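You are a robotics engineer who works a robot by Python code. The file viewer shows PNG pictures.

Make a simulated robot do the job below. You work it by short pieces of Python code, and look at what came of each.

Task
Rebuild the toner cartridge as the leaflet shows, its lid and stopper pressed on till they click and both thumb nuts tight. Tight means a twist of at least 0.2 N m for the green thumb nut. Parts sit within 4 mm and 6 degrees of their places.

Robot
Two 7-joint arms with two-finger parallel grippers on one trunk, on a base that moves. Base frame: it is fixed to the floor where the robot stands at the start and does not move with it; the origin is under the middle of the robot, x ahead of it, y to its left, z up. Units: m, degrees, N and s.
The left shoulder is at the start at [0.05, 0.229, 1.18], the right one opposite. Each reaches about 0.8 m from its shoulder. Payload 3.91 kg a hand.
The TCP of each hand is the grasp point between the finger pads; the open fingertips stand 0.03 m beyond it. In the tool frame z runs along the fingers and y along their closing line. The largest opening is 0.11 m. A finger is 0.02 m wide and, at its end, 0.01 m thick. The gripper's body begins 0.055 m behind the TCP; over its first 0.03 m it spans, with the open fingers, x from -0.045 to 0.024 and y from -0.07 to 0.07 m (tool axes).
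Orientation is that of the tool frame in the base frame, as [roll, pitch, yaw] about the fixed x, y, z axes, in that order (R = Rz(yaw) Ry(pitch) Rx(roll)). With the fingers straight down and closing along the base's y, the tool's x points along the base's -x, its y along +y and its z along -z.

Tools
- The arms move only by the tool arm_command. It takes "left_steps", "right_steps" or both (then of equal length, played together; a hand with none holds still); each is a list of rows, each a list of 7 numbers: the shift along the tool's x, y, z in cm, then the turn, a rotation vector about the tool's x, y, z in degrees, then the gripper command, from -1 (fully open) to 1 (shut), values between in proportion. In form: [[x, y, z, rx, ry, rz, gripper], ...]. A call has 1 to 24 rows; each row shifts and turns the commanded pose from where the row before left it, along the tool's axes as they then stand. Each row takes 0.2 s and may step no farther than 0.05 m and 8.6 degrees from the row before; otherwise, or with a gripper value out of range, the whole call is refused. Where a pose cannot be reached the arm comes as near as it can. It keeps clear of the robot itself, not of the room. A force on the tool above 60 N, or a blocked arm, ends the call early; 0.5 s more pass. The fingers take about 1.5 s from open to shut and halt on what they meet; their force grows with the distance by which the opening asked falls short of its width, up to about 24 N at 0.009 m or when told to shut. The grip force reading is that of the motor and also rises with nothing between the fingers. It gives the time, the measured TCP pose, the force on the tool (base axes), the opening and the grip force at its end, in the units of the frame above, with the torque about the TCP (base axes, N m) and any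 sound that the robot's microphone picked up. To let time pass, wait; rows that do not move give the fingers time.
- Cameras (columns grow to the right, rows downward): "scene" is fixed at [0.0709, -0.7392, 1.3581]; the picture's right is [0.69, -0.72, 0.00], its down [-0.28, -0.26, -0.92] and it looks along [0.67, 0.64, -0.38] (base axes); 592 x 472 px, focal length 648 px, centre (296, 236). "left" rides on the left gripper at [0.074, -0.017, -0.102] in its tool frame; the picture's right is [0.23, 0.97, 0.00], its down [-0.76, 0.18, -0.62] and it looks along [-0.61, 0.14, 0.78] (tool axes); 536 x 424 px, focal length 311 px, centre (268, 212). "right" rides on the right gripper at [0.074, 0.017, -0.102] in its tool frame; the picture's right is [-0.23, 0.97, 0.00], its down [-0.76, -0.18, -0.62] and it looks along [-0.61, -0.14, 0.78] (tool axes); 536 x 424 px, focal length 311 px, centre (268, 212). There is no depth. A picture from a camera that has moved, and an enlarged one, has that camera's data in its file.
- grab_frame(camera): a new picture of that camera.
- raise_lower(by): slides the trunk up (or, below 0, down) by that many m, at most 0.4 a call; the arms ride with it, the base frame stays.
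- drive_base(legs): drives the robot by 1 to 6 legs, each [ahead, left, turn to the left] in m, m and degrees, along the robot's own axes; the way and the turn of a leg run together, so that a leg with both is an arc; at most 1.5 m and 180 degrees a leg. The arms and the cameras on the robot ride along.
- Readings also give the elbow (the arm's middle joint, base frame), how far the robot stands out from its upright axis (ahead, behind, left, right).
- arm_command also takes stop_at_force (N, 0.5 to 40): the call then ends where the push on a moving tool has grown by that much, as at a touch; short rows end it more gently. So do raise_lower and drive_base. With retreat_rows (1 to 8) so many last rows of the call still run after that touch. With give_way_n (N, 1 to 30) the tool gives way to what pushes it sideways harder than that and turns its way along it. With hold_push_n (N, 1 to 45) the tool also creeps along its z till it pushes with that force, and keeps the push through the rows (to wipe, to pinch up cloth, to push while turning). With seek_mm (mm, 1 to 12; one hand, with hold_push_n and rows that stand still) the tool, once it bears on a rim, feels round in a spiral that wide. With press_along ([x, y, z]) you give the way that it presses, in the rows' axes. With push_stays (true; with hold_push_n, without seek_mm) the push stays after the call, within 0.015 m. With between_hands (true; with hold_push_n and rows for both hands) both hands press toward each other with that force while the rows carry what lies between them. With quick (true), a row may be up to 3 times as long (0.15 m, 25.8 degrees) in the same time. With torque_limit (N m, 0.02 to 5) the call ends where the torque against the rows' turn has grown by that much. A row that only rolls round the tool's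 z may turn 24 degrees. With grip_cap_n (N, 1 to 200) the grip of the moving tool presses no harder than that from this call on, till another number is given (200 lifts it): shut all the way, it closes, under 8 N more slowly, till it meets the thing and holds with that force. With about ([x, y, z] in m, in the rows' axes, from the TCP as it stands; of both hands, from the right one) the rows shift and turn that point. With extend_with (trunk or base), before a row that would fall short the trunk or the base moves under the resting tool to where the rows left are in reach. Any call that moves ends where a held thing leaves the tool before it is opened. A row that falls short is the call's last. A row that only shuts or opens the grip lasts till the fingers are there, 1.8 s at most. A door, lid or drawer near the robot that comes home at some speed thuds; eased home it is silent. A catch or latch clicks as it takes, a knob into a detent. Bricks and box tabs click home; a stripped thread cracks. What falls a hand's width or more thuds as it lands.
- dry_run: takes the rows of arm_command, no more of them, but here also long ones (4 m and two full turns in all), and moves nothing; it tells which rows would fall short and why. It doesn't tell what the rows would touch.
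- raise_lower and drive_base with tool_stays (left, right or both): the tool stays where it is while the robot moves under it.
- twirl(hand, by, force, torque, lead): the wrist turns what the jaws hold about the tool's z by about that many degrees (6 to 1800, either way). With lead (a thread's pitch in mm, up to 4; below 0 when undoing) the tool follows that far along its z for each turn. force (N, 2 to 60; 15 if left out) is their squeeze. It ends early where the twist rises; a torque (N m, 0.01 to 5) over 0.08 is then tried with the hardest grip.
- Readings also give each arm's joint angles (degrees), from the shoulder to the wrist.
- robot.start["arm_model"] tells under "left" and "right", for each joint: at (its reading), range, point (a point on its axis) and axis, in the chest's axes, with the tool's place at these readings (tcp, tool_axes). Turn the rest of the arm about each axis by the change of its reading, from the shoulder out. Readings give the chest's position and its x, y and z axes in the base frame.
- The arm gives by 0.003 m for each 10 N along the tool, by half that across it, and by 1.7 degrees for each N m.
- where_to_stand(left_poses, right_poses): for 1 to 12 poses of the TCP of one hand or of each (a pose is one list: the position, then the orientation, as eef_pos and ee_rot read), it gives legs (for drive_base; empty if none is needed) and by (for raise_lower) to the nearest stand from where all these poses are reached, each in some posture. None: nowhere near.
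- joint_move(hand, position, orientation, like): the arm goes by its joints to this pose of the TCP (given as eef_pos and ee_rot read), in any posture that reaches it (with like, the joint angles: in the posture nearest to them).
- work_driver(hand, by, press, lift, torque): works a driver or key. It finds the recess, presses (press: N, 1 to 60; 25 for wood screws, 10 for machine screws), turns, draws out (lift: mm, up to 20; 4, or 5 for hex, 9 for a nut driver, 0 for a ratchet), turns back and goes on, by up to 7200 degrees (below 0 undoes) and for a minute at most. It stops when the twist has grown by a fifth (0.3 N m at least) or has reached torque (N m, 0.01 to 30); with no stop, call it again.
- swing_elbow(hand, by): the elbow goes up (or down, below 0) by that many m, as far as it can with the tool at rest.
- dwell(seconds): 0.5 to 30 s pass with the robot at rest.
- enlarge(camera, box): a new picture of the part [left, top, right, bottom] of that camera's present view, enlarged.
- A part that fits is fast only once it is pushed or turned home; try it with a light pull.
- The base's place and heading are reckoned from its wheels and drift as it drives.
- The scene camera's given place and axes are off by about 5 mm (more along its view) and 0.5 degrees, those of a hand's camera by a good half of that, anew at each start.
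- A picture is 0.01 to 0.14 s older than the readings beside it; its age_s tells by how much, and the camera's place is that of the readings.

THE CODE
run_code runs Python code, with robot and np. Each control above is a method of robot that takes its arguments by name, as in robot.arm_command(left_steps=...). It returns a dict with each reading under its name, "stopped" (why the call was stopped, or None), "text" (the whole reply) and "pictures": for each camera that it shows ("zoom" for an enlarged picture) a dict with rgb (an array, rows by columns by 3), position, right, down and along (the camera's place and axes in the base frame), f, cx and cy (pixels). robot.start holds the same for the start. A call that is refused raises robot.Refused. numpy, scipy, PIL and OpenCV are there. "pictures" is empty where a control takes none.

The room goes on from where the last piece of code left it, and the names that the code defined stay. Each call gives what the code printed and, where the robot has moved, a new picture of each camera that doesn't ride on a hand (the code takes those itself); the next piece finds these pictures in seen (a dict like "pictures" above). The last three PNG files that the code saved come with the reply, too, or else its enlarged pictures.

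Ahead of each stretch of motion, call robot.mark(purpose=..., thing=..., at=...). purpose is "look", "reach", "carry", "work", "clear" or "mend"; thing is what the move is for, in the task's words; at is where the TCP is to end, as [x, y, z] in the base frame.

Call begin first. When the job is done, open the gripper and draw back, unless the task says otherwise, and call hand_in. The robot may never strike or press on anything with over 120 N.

Request:
begin()

```text
The code runs in /workdir/runs/start0.
t: 0.0
left_eef_pos: [0.5272, 0.1686, 1.1586]
left_ee_rot: [180.0, 0.0, 180.0]
left_ft_force: [0.6, 0.7, -1.1]
left_ft_torque: [0.0, -0.01, -0.04]
left_grip_width: 0.1099
left_gripper_force: 0.1
left_joint angles: [110.0, 29.9, -90.9, 74.8, -75.4, 103.1, -133.4]
left_elbow: [0.3088, 0.366, 1.274]
right_eef_pos: [0.3695, -0.1912, 1.2407]
right_ee_rot: [-179.9, 0.0, 180.0]
right_ft_force: [0.0, -0.6, -0.8]
right_ft_torque: [-0.02, -0.05, 0.0]
right_grip_width: 0.1104
right_gripper_force: 0.1
right_joint angles: [118.1, 44.7, -77.1, 103.7, -60.2, 115.2, -111.9]
right_elbow: [0.2543, -0.4343, 1.2946]
trunk travel left (down, up): [-0.4, 0.103]
robot x, y, heading: [-0.0001, -0.0013, -0.3]
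stands out: [0.575, 0.295, 0.429, 0.5]
chest position: [0.0002, -0.0003, 1.1799]
chest axes: [[1.0, 0.0, 0.0], [0.0, 1.0, 0.0], [0.0, 0.0, 1.0]]
at 0 s; pictures: scene
```

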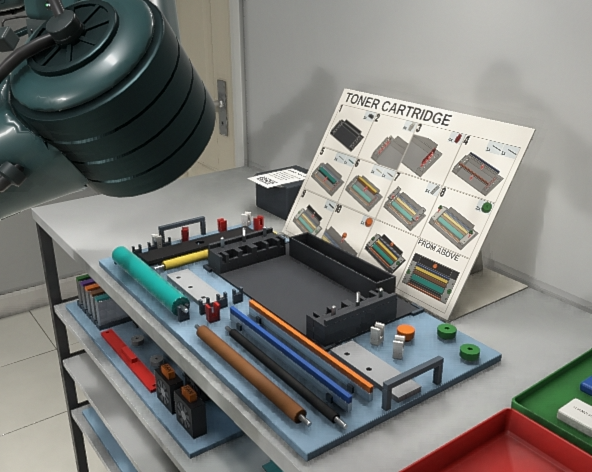

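```python
from PIL import Image
import json
print(robot.start.keys())
print(robot.start['arm_model'])
def save(p,name,scale=1):
    im=Image.fromarray(np.asarray(p['rgb']).astype(np.uint8))
    if scale!=1: im=im.resize((int(im.width*scale),int(im.height*scale)),Image.LANCZOS)
    im.save(name); return name
L=robot.grab_frame(camera='left'); R=robot.grab_frame(camera='right')
print(L['text']); print(L['pictures'].keys())
save(L['pictures']['left'],'l0.png',2); save(R['pictures']['right'],'r0.png',2)
z=robot.enlarge(camera='scene',box=[280,80,545,325]); save(z['pictures']['zoom'],'z0.png')
print({k:v for k,v in z['pictures']['zoom'].items() if k!='rgb'}, z['pictures']['zoom']['rgb'].shape)
```

```text
dict_keys(['stopped', 'text', 't', 'left_eef_pos', 'left_ee_rot', 'left_ft_force', 'left_ft_torque', 'left_grip_width', 'left_gripper_force', 'left_joint angles', 'left_elbow', 'right_eef_pos', 'right_ee_rot', 'right_ft_force', 'right_ft_torque', 'right_grip_width', 'right_gripper_force', 'right_joint angles', 'right_elbow', 'trunk travel left (down, up)', 'robot x, y, heading', 'stands out', 'chest position', 'chest axes', 'pictures', 'arm_model'])
{'left': {'at': [109.97, 29.86, -90.95, 74.84, -75.41, 103.09, -133.44], 'range': [[-66.0, 170.0], [-23.0, 147.0], [-147.0, 147.0], [2.0, 144.0], [-164.0, 164.0], [-115.0, 115.0], [-172.0, 172.0]], 'point': [[0.05, 0.1646, 0.0], [0.05, 0.229, 0.0], [0.1258, 0.2753, 0.0275], [0.3121, 0.366, 0.0949], [0.3897, 0.3123, 0.1216], [0.5265, 0.1681, 0.1678], [0.5265, 0.1681, 0.1128]], 'axis': [[0.0, -1.0, 0.0], [-0.3416, 0.0, 0.9399], [-0.8151, -0.4979, -0.2962], [0.3338, 0.0144, -0.9425], [-0.6702, 0.7067, -0.2266], [0.7256, 0.6881, 0.0001], [-0.0001, 0.0, 1.0]], 'slides': [False, False, False, False, False, False, False], 'tcp': [0.5265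, 0.1681, -0.0222], 'tool_axes': [[-1.0, -0.0007, -0.0002], [-0.0007, 1.0, 0.0], [0.0001, 0.0, -1.0]]}, 'right': {'at': [118.08, 44.73, -77.09, 103.74, -60.25, 115.16, -111.85], 'range': [[-66.0, 170.0], [-23.0, 147.0], [-147.0, 147.0], [2.0, 144.0], [-164.0, 164.0], [-115.0, 115.0], [-172.0, 172.0]], 'point': [[0.05, -0.1646, 0.0], [0.05, -0.229, 0.0], [0.1083, -0.2945, 0.0311], [0.2543, -0.4333, 0.1141], [0.3012, -0.3631, 0.1639], [0.3699, -0.1918, 0.2507], [0.3699, -0.1917, 0.1957]], 'axis': [[0.0, -1.0, 0.0], [0.4707, 0.0, -0.8823], [0.6268, -0.7038, 0.3344], [-0.5975, -0.1587, 0.786], [0.337, 0.8398, 0.4257], [-0.9282, 0.372, 0.0009], [-0.0006, 0.0008, -1.0]], 'slides': [False, False, False, False, False, False, False], 'tcp': [0.3698, -0.1916, 0.0607], 'tool_axes': [[-1.0, -0.0002, 0.0006], [-0.0002, 1.0, 0.0008], [-0.0006, 0.0008, -1.0]]}}
taken
dict_keys(['left'])
{'position': array([ 0.0709, -0.7392,  1.3581]), 'right': array([ 0.6911, -0.7227,  0.    ]), 'down': array([-0.2758, -0.2637, -0.9243]), 'along': array([ 0.668 ,  0.6388, -0.3816]), 'f': 1249.2, 'cx': 71.6, 'cy': 300.5, 'age_s': 0.031} (472, 592, 3)
at 0 s; pictures: l0.png, r0.png, z0.png
```

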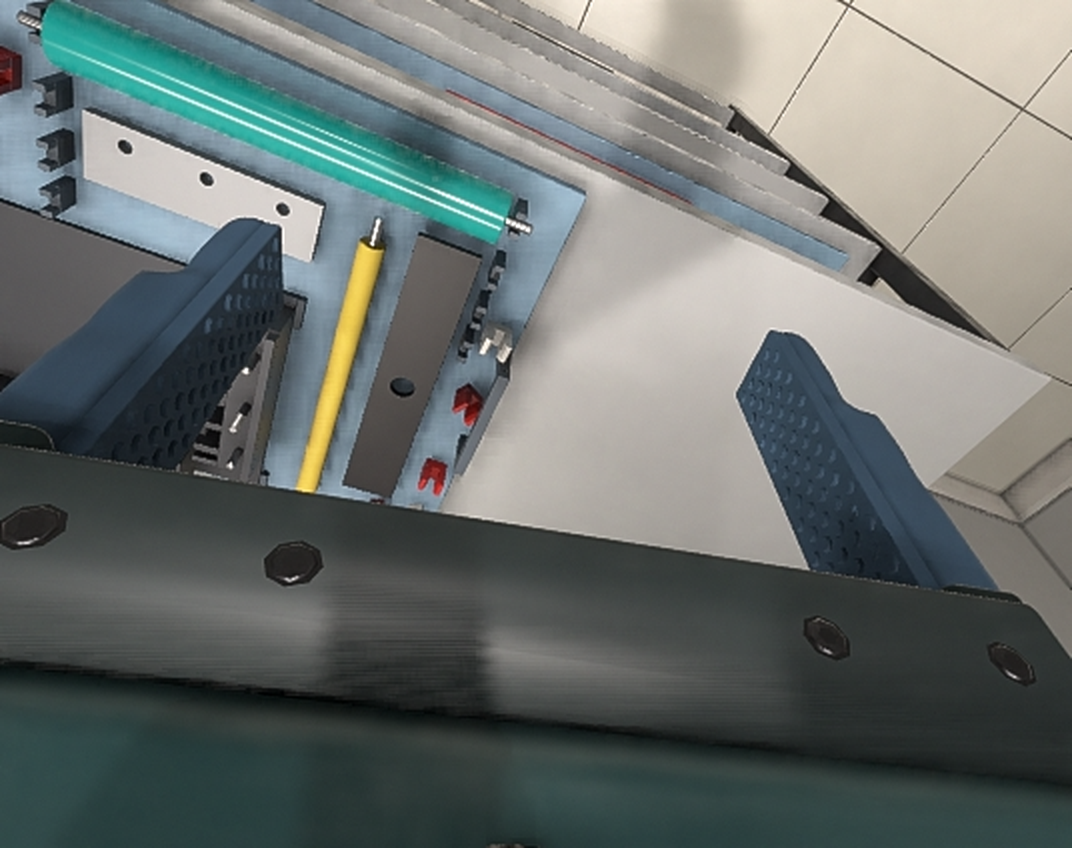

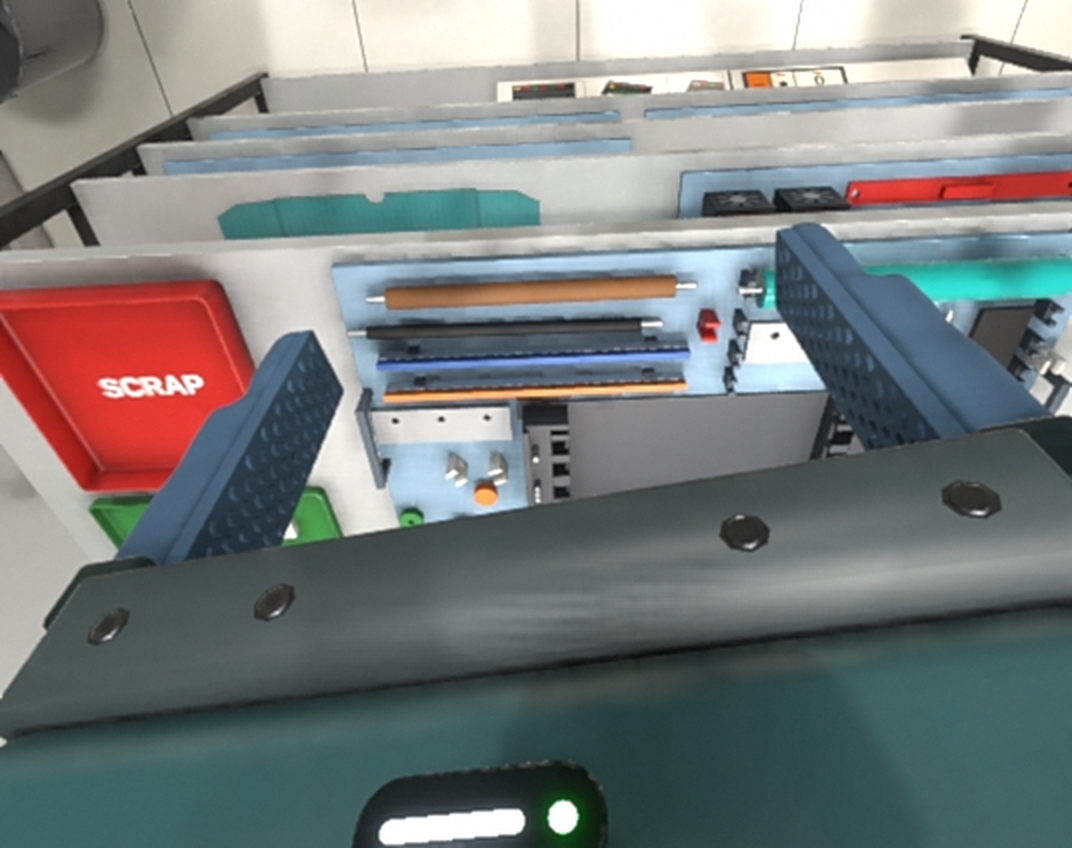

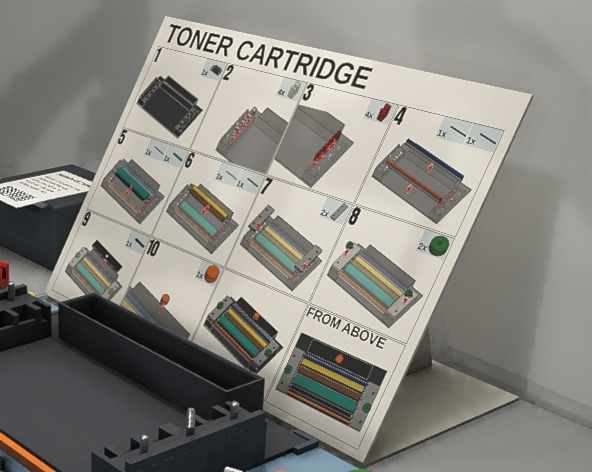

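```python
def zoom(cam,box):
    z=robot.enlarge(camera=cam,box=box); return z['pictures']['zoom']
def mosaic(cam,box,tile=(98,78),name=None):
    # 6x stitched mosaic
    l,t,r,b=box
    W,H=(592,472) if cam=='scene' else (536,424)
    tw,th=W/6,H/6
    out=np.zeros((int((b-t)*6)+H,int((r-l)*6)+W,3),np.uint8)
    y=t
    while y<b:
        x=l
        while x<r:
            xx=min(x,W-tw); yy=min(y,H-th)
            p=zoom(cam,[xx,yy,xx+tw,yy+th])
            s=p['f']/(648 if cam=='scene' else 311)
            x0=W/2-p['cx']/s; y0=H/2-p['cy']/s
            ox=int(round((x0-l)*6)); oy=int(round((y0-t)*6))
            im=p['rgb']
            if abs(s-6)>0.02: print('scale',s)
            if ox<0: im=im[:,-ox:]; ox=0
            if oy<0: im=im[-oy:]; oy=0
            out[oy:oy+im.shape[0],ox:ox+im.shape[1]]=im
            x+=int(tw)-1
        y+=int(th)-1
    out=out[:int((b-t)*6),:int((r-l)*6)]
    if name: Image.fromarray(out).save(name)
    return out
M=mosaic('scene',[280,80,545,325],name='leaf.png')
print(M.shape)
```

```text
(1470, 1590, 3)
at 0 s; pictures: leaf.png
```

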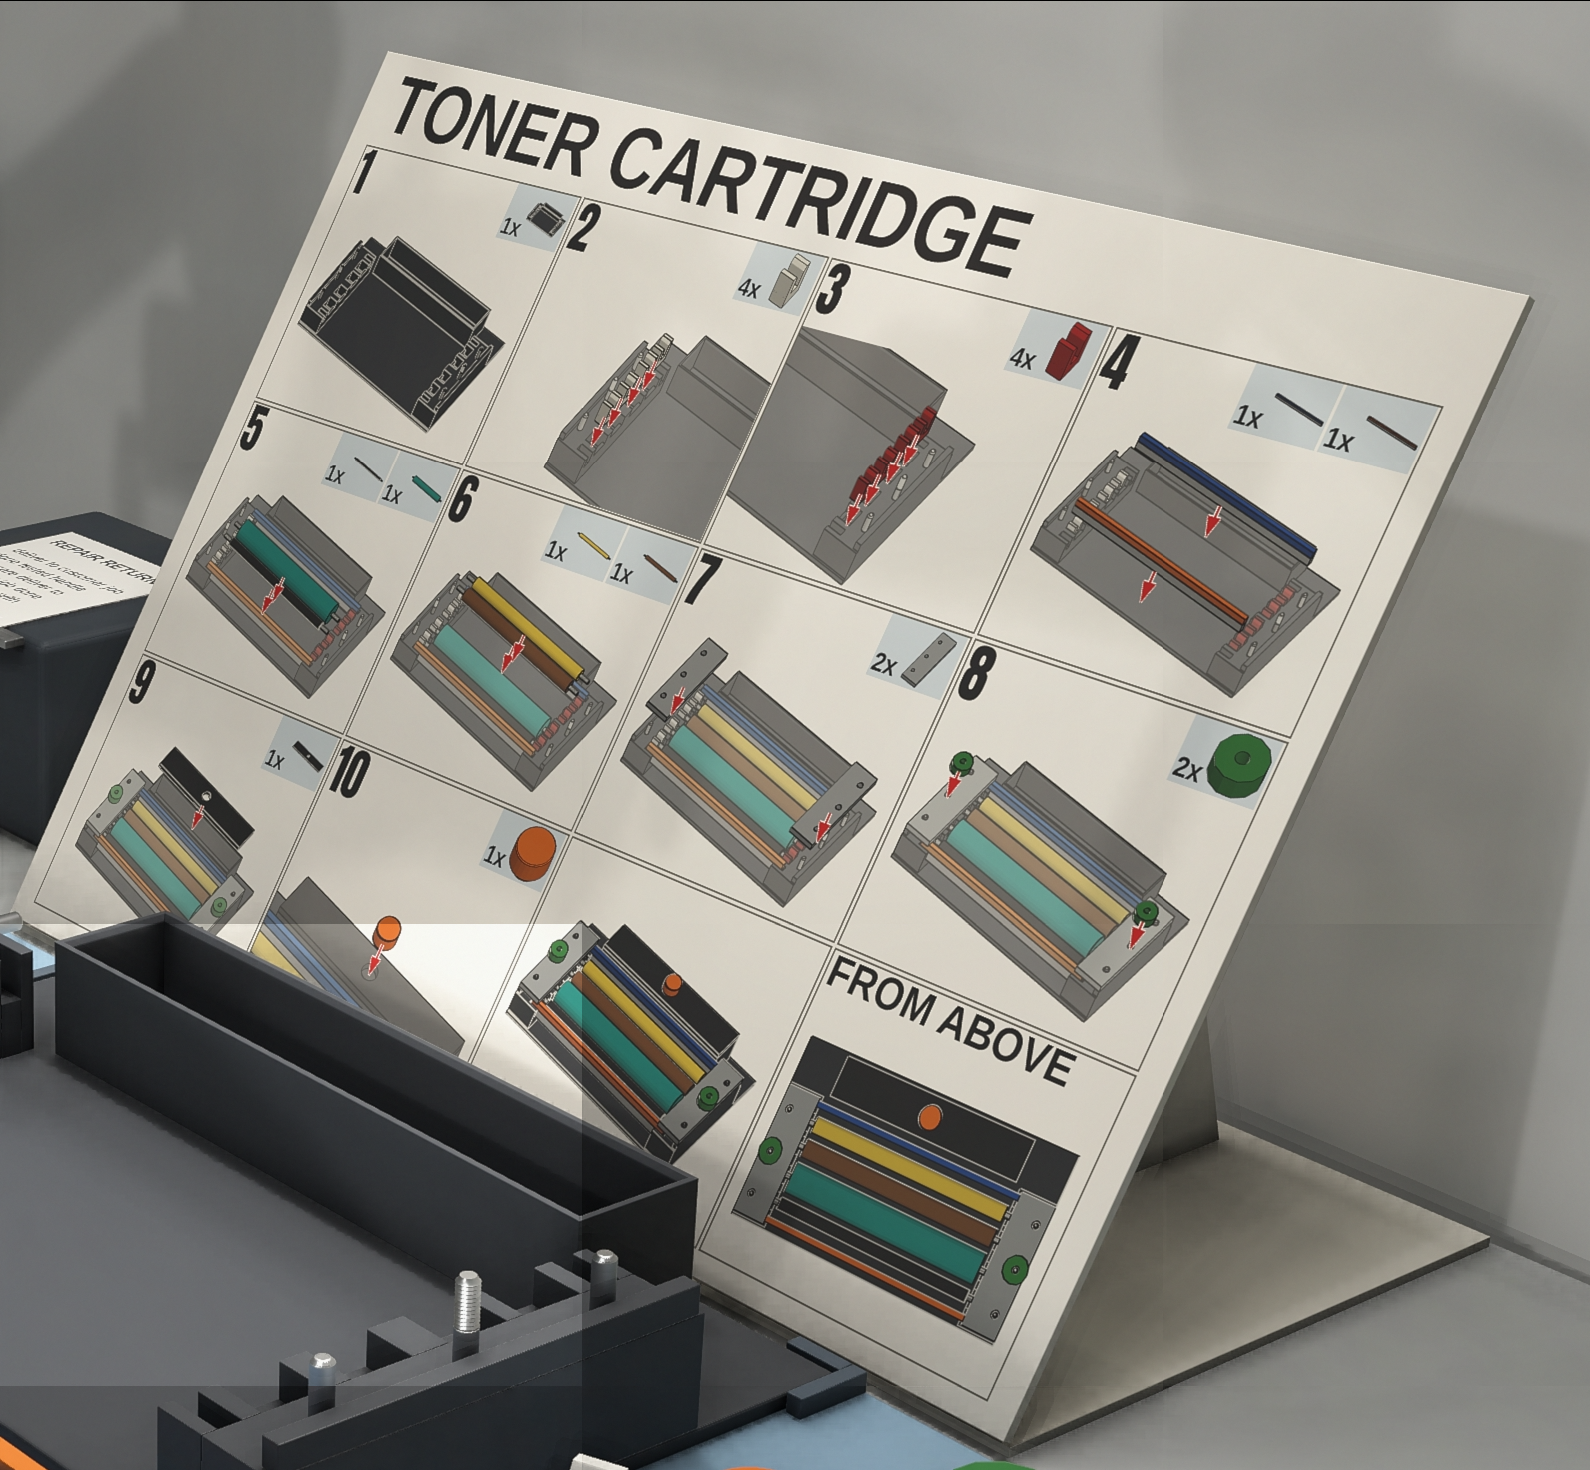

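```python
import cv2
src=np.float32([[388,52],[1528,294],[1008,1443],[0,925]])
# find bottom-left approx from inner frame
src=np.float32([[367,146],[1442,407],[989,1399],[36,902]])
dst=np.float32([[20,20],[2020,20],[2020,1520],[20,1520]])
Hm=cv2.getPerspectiveTransform(src,dst)
W=cv2.warpPerspective(M,Hm,(2040,1540),flags=cv2.INTER_CUBIC)
Image.fromarray(W).save('leafr.png')
A=mosaic('scene',[90,200,330,360],name='trayA.png')
B=mosaic('scene',[180,270,510,470],name='trayB.png')
```

```text
at 0 s; pictures: trayA.png, trayB.png
```

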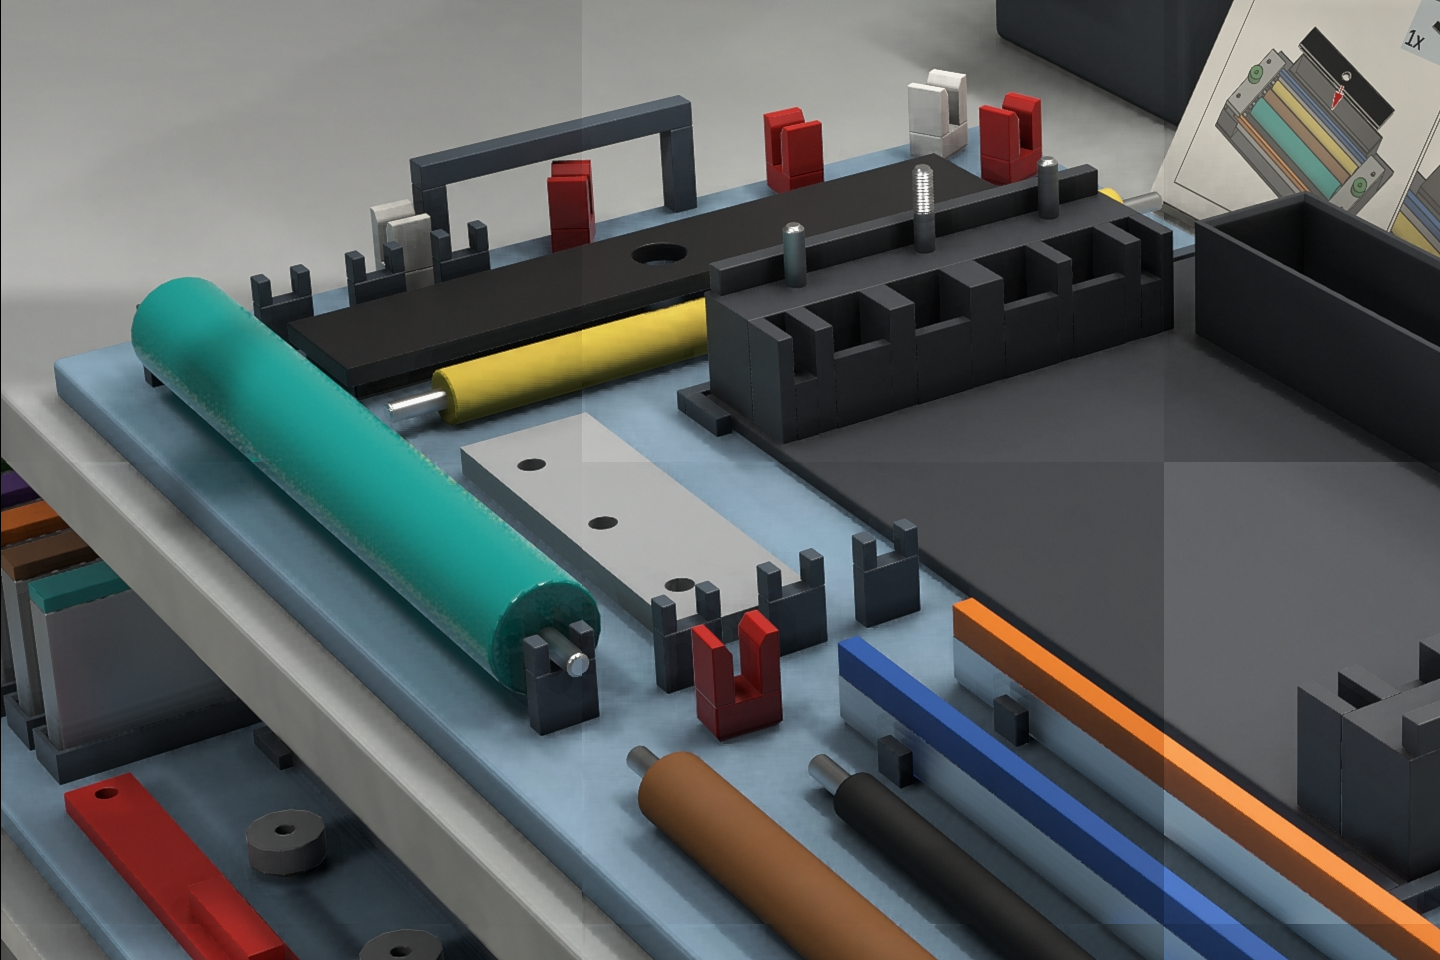

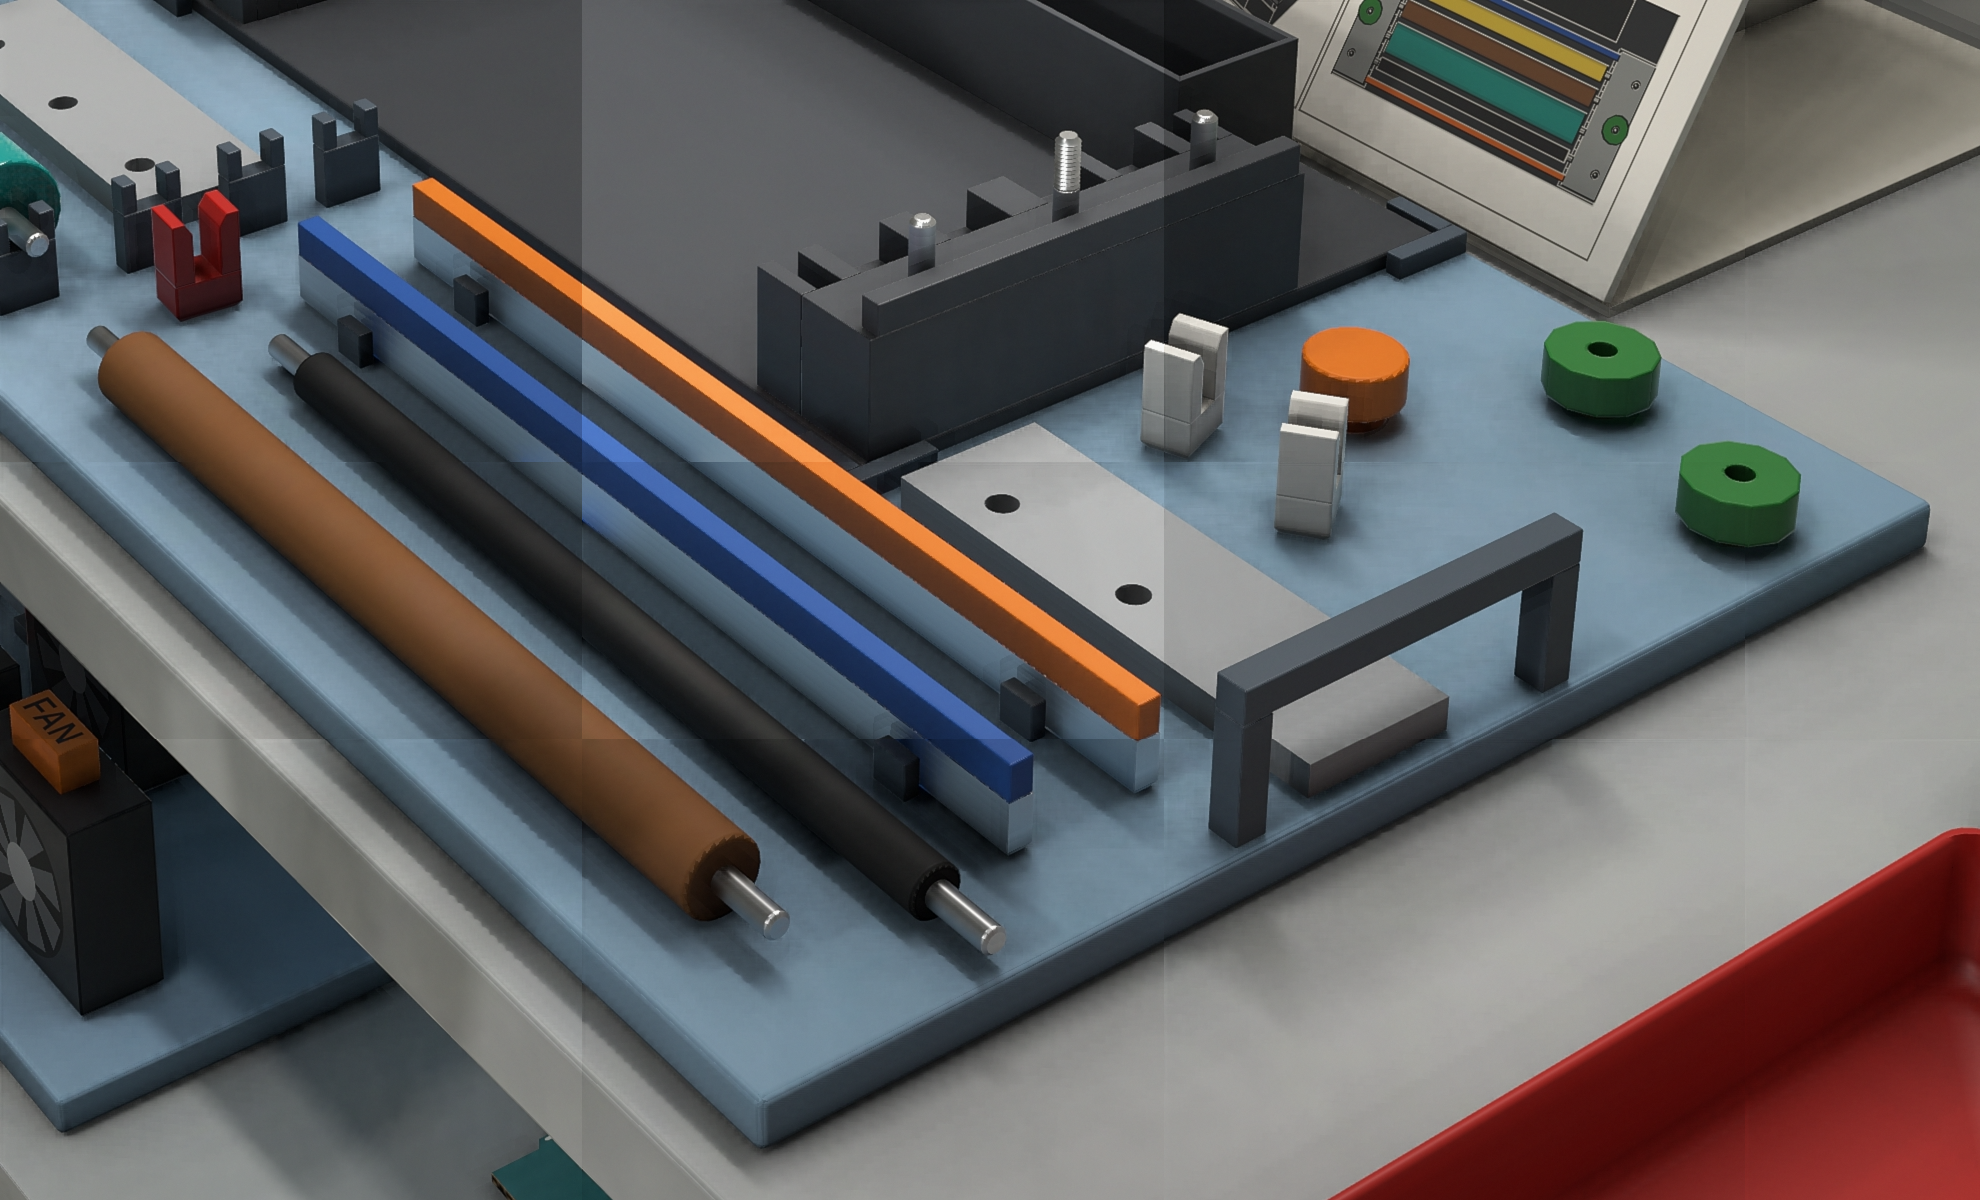

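View /workdir/runs/start0/leafr.png

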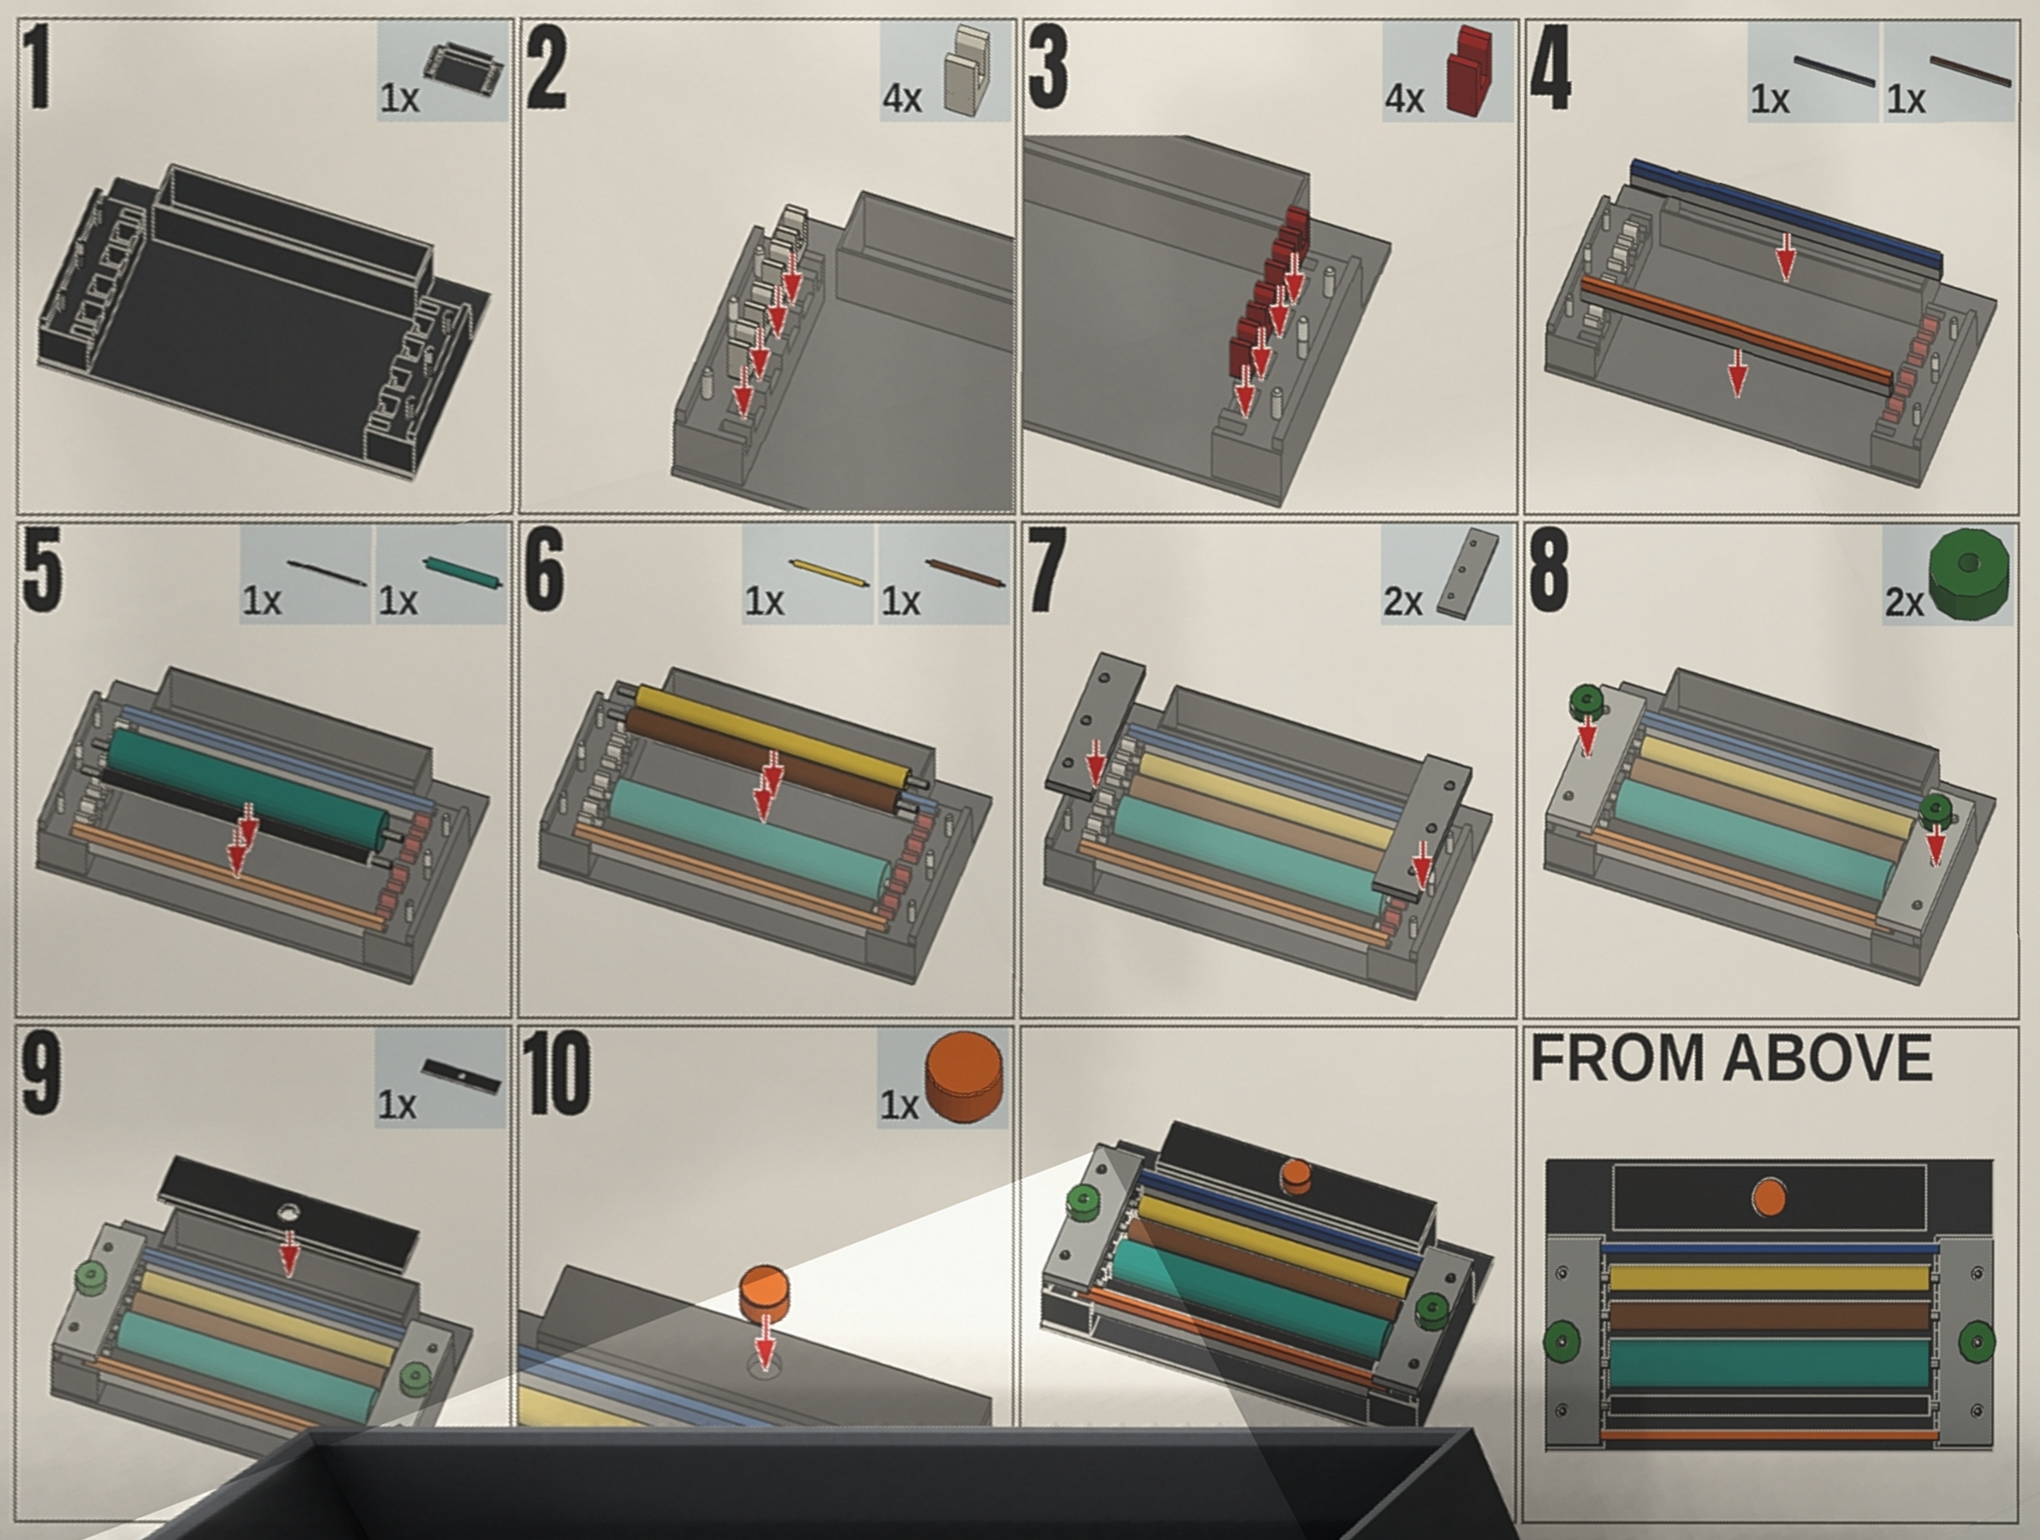

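```python
import time
LA=mosaic('left',[0,0,300,260],name='LA.png')
RA=mosaic('right',[160,110,536,280],name='RA.png')
for c,P in (('left',L),('right',R)):
    print({k:v for k,v in P['pictures'][c].items() if k!='rgb'})
```

```text
{'position': array([0.4524, 0.1511, 1.2584]), 'right': array([-2.277e-01,  9.737e-01,  2.000e-04]), 'down': array([0.7613, 0.1778, 0.6235]), 'along': array([ 0.6071,  0.1422, -0.7818]), 'f': 310.9, 'cx': 268.0, 'cy': 212.0, 'age_s': 0.036}
{'position': array([ 0.2962, -0.1747,  1.3432]), 'right': array([0.2281, 0.9736, 0.0012]), 'down': array([ 0.762 , -0.1793,  0.6222]), 'along': array([ 0.6061, -0.141 , -0.7828]), 'f': 310.9, 'cx': 268.0, 'cy': 212.0, 'age_s': 0.042}
at 0 s; pictures: LA.png
```

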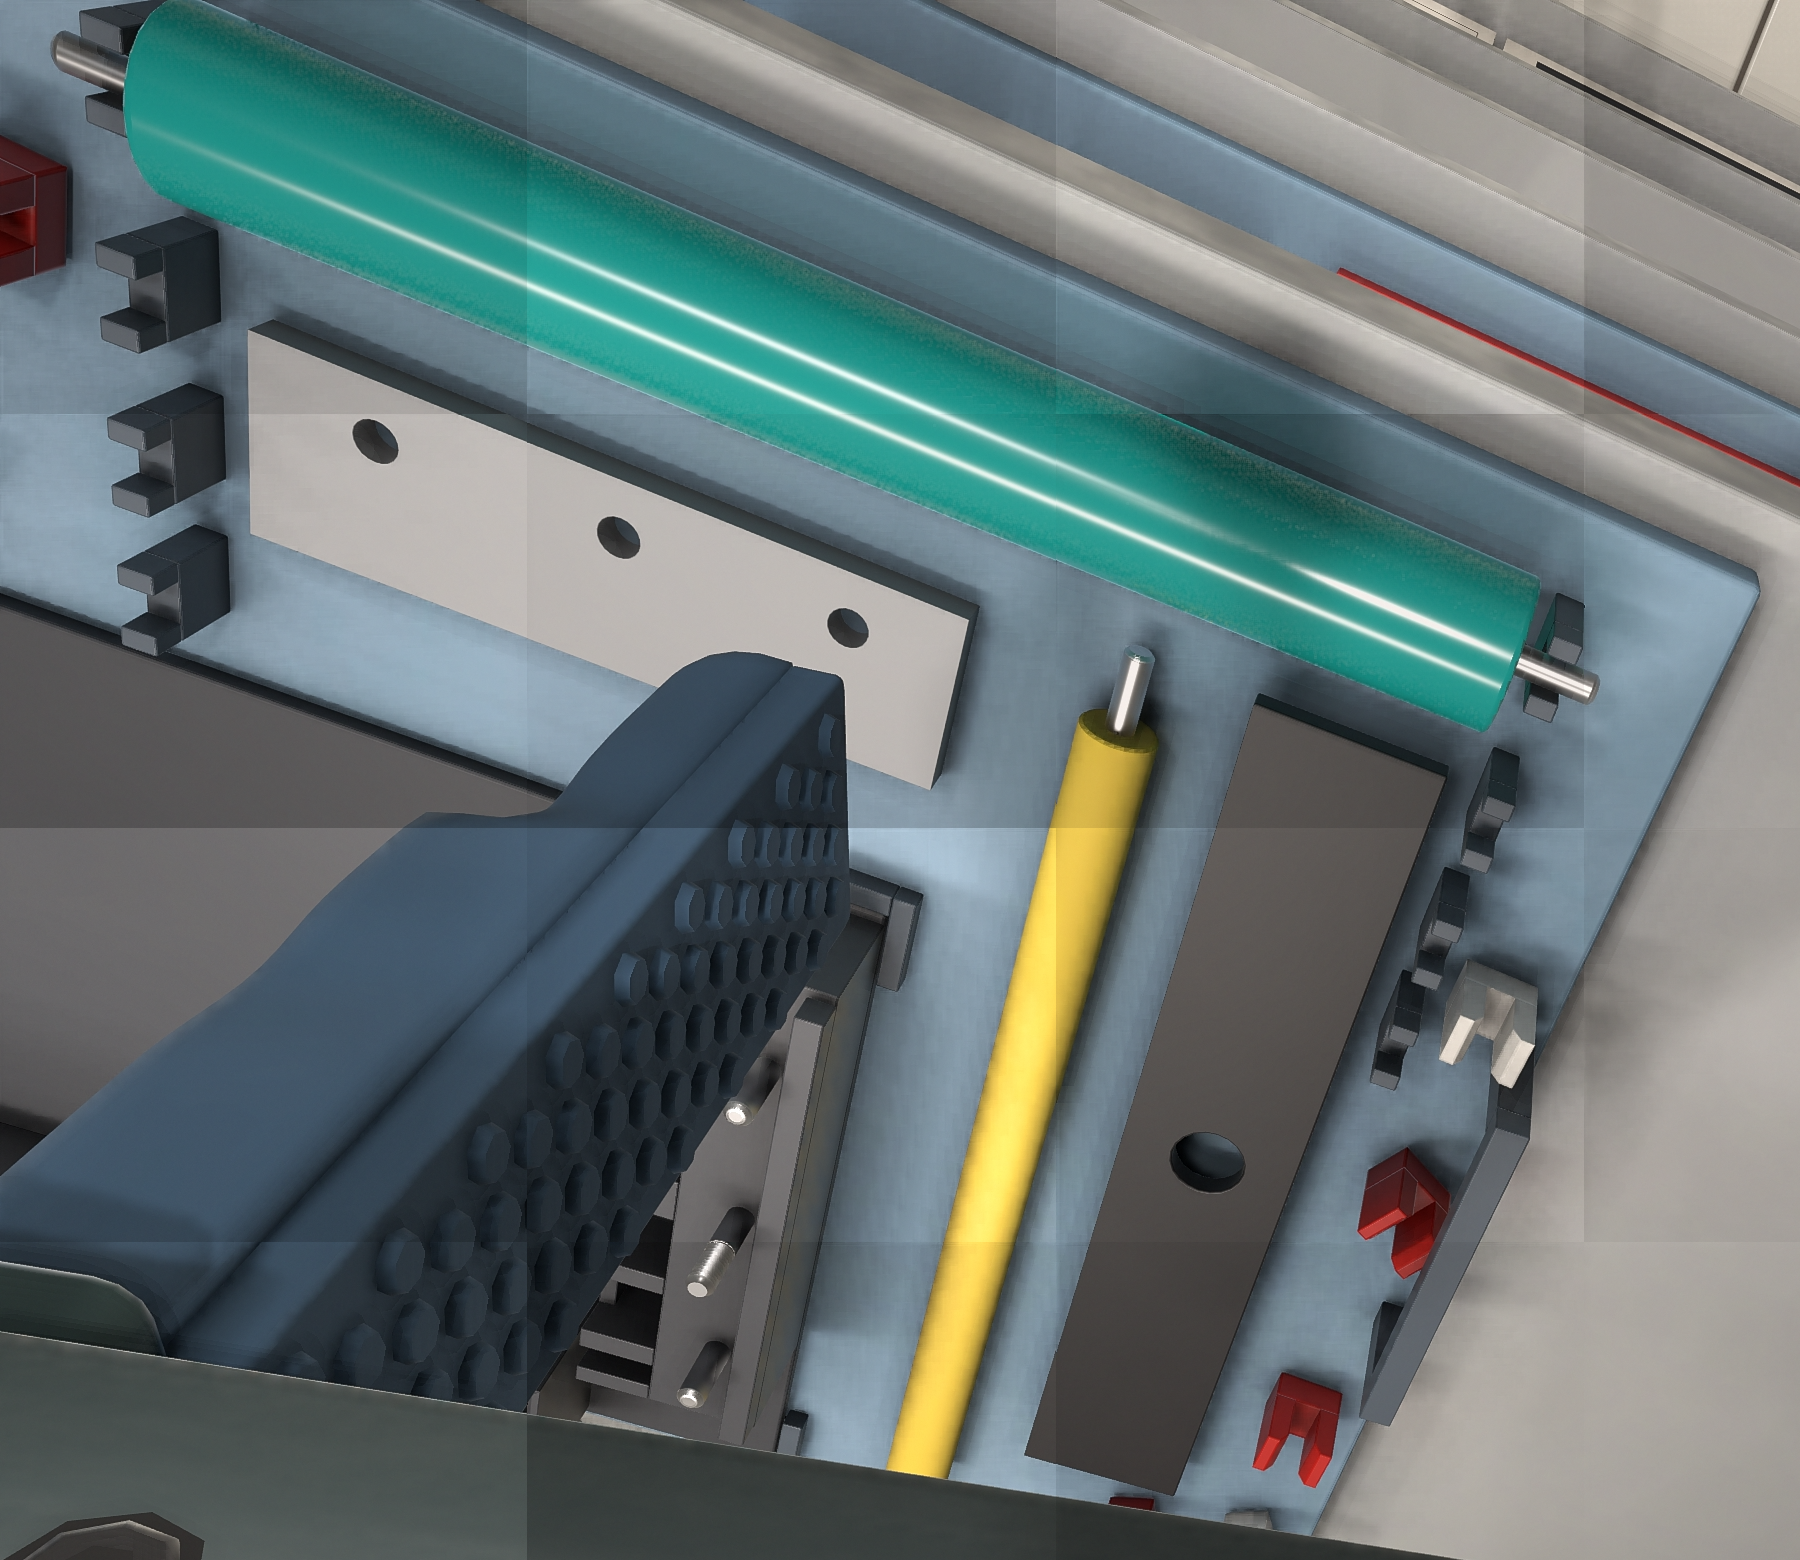

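View /workdir/runs/start0/RA.png

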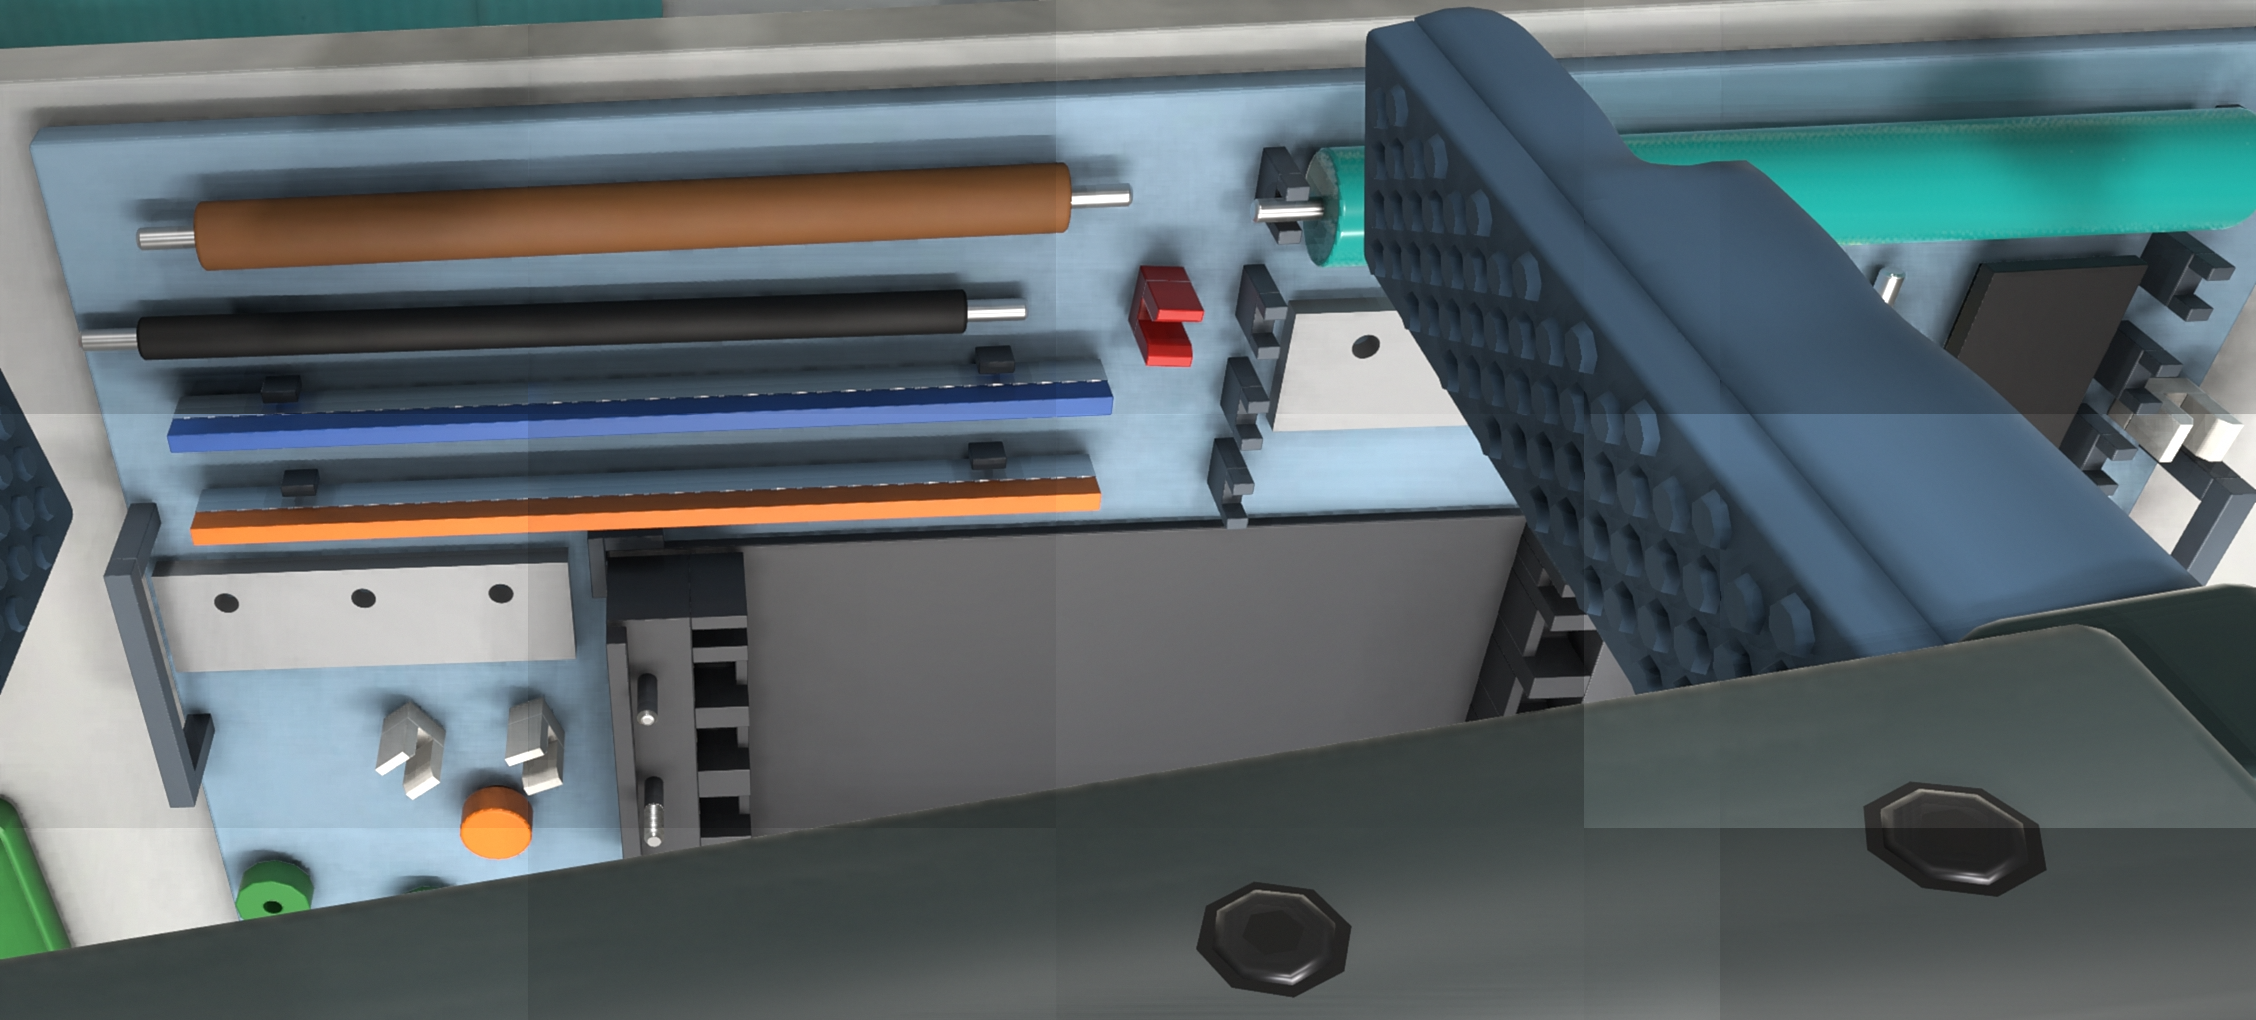

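```python
from scipy.spatial.transform import Rotation as Rot
from scipy.optimize import least_squares
np.set_printoptions(precision=4,suppress=True,linewidth=150)
S0=robot.grab_frame(camera='scene')['pictures']['scene']
class V:
    def __init__(s,p,l=0,t=0,k=1,img=None):
        s.p=np.array(p['position'],float); s.R=np.array([p['right'],p['down'],p['along']],float).T
        u,_,vt=np.linalg.svd(s.R); s.R=u@vt
        s.f=p['f']*k; s.cx=(p['cx']-l)*k; s.cy=(p['cy']-t)*k; s.img=img if img is not None else p['rgb']
    def ray(s,u,v):
        d=s.R@np.array([(u-s.cx)/s.f,(v-s.cy)/s.f,1]); return d/np.linalg.norm(d)
    def at(s,u,v,z):
        d=s.ray(u,v); return s.p+d*(z-s.p[2])/d[2]
    def proj(s,X):
        q=(np.asarray(X,float)-s.p)@s.R
        return np.stack([s.cx+s.f*q[...,0]/q[...,2],s.cy+s.f*q[...,1]/q[...,2]],-1)
def tri(obs):
    A_=np.zeros((3,3));b=np.zeros(3)
    for v,(u,w) in obs:
        d=v.ray(u,w);P=np.eye(3)-np.outer(d,d);A_+=P;b+=P@v.p
    X=np.linalg.solve(A_,b)
    res=[np.linalg.norm(np.cross(X-v.p,v.ray(*uv))) for v,uv in obs]
    return X,np.array(res)*1000
vA=V(S0,90,200,6,A);vB=V(S0,180,270,6,B);vL=V(L['pictures']['left'],0,0,6,LA);vR=V(R['pictures']['right'],160,110,6,RA)
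print(S0['f'])
pts={'p1h1':[(vA,(531,464)),(vL,(848,628))],'p1h2':[(vA,(602,523)),(vL,(618,538))],'p1h3':[(vA,(679,584)),(vL,(375,441)),(vR,(1365,346))],
'p2h1':[(vB,(1002,503)),(vR,(500,593))],'p2h2':[(vB,(1133,594)),(vR,(363,598))],
'lidh':[(vA,(659,253)),(vL,(1207,1162))],
'Lp1':[(vA,(793,226)),(vL,(736,1113))],'Lp2':[(vA,(923,168)),(vL,(698,1289))],'Lp3':[(vA,(1047,160)),(vL,(688,1397))],
'Rp1':[(vB,(922,218)),(vR,(647,717))],'Rp2':[(vB,(1068,135)),(vR,(654,841))],
'stop':[(vB,(1355,350)),(vR,(496,829))],'nut':[(vB,(1739,473)),(vR,(273,907))],
'tNR':[(vB,(763,1105)),(vR,(31,147))],'tNL':[(vA,(55,362)),(vL,(1757,590))],
'drumR':[(vA,(577,664)),(vL,(58,52)),(vR,(1256,211))],
}
for k,o in pts.items(): print(k,*tri(o))
```

```text
648.4
p1h1 [0.6104 0.0375 0.9031] [2.1802 2.1802]
p1h2 [ 0.6024 -0.0036  0.9031] [1.8627 1.8627]
p1h3 [ 0.5939 -0.0443  0.903 ] [2.8653 1.1085 1.7577]
p2h1 [ 0.6241 -0.2971  0.9021] [3.0758 3.0758]
p2h2 [ 0.6167 -0.3379  0.9019] [3.0954 3.0954]
lidh [0.7171 0.1171 0.9075] [2.225 2.225]
Lp1 [0.696  0.0281 0.9481] [2.0434 2.0434]
Lp2 [0.7379 0.0209 0.9552] [1.7171 1.7171]
Lp3 [0.7782 0.0133 0.948 ] [1.8933 1.8933]
Rp1 [ 0.6439 -0.2563  0.9472] [3.2633 3.2633]
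Rp2 [ 0.6853 -0.2638  0.9548] [2.9929 2.9929]
stop [ 0.7135 -0.3237  0.9108] [4.3882 4.3882]
nut [ 0.7335 -0.4089  0.9079] [3.3212 3.3212]
tNR [ 0.4628 -0.3774  0.8919] [2.7461 2.7461]
tNL [0.567  0.2061 0.8941] [2.6734 2.6734]
drumR [ 0.5395 -0.0752  0.9148] [2.6411 0.8856 1.8919]
at 0 s; pictures: none, as the robot has not moved
```

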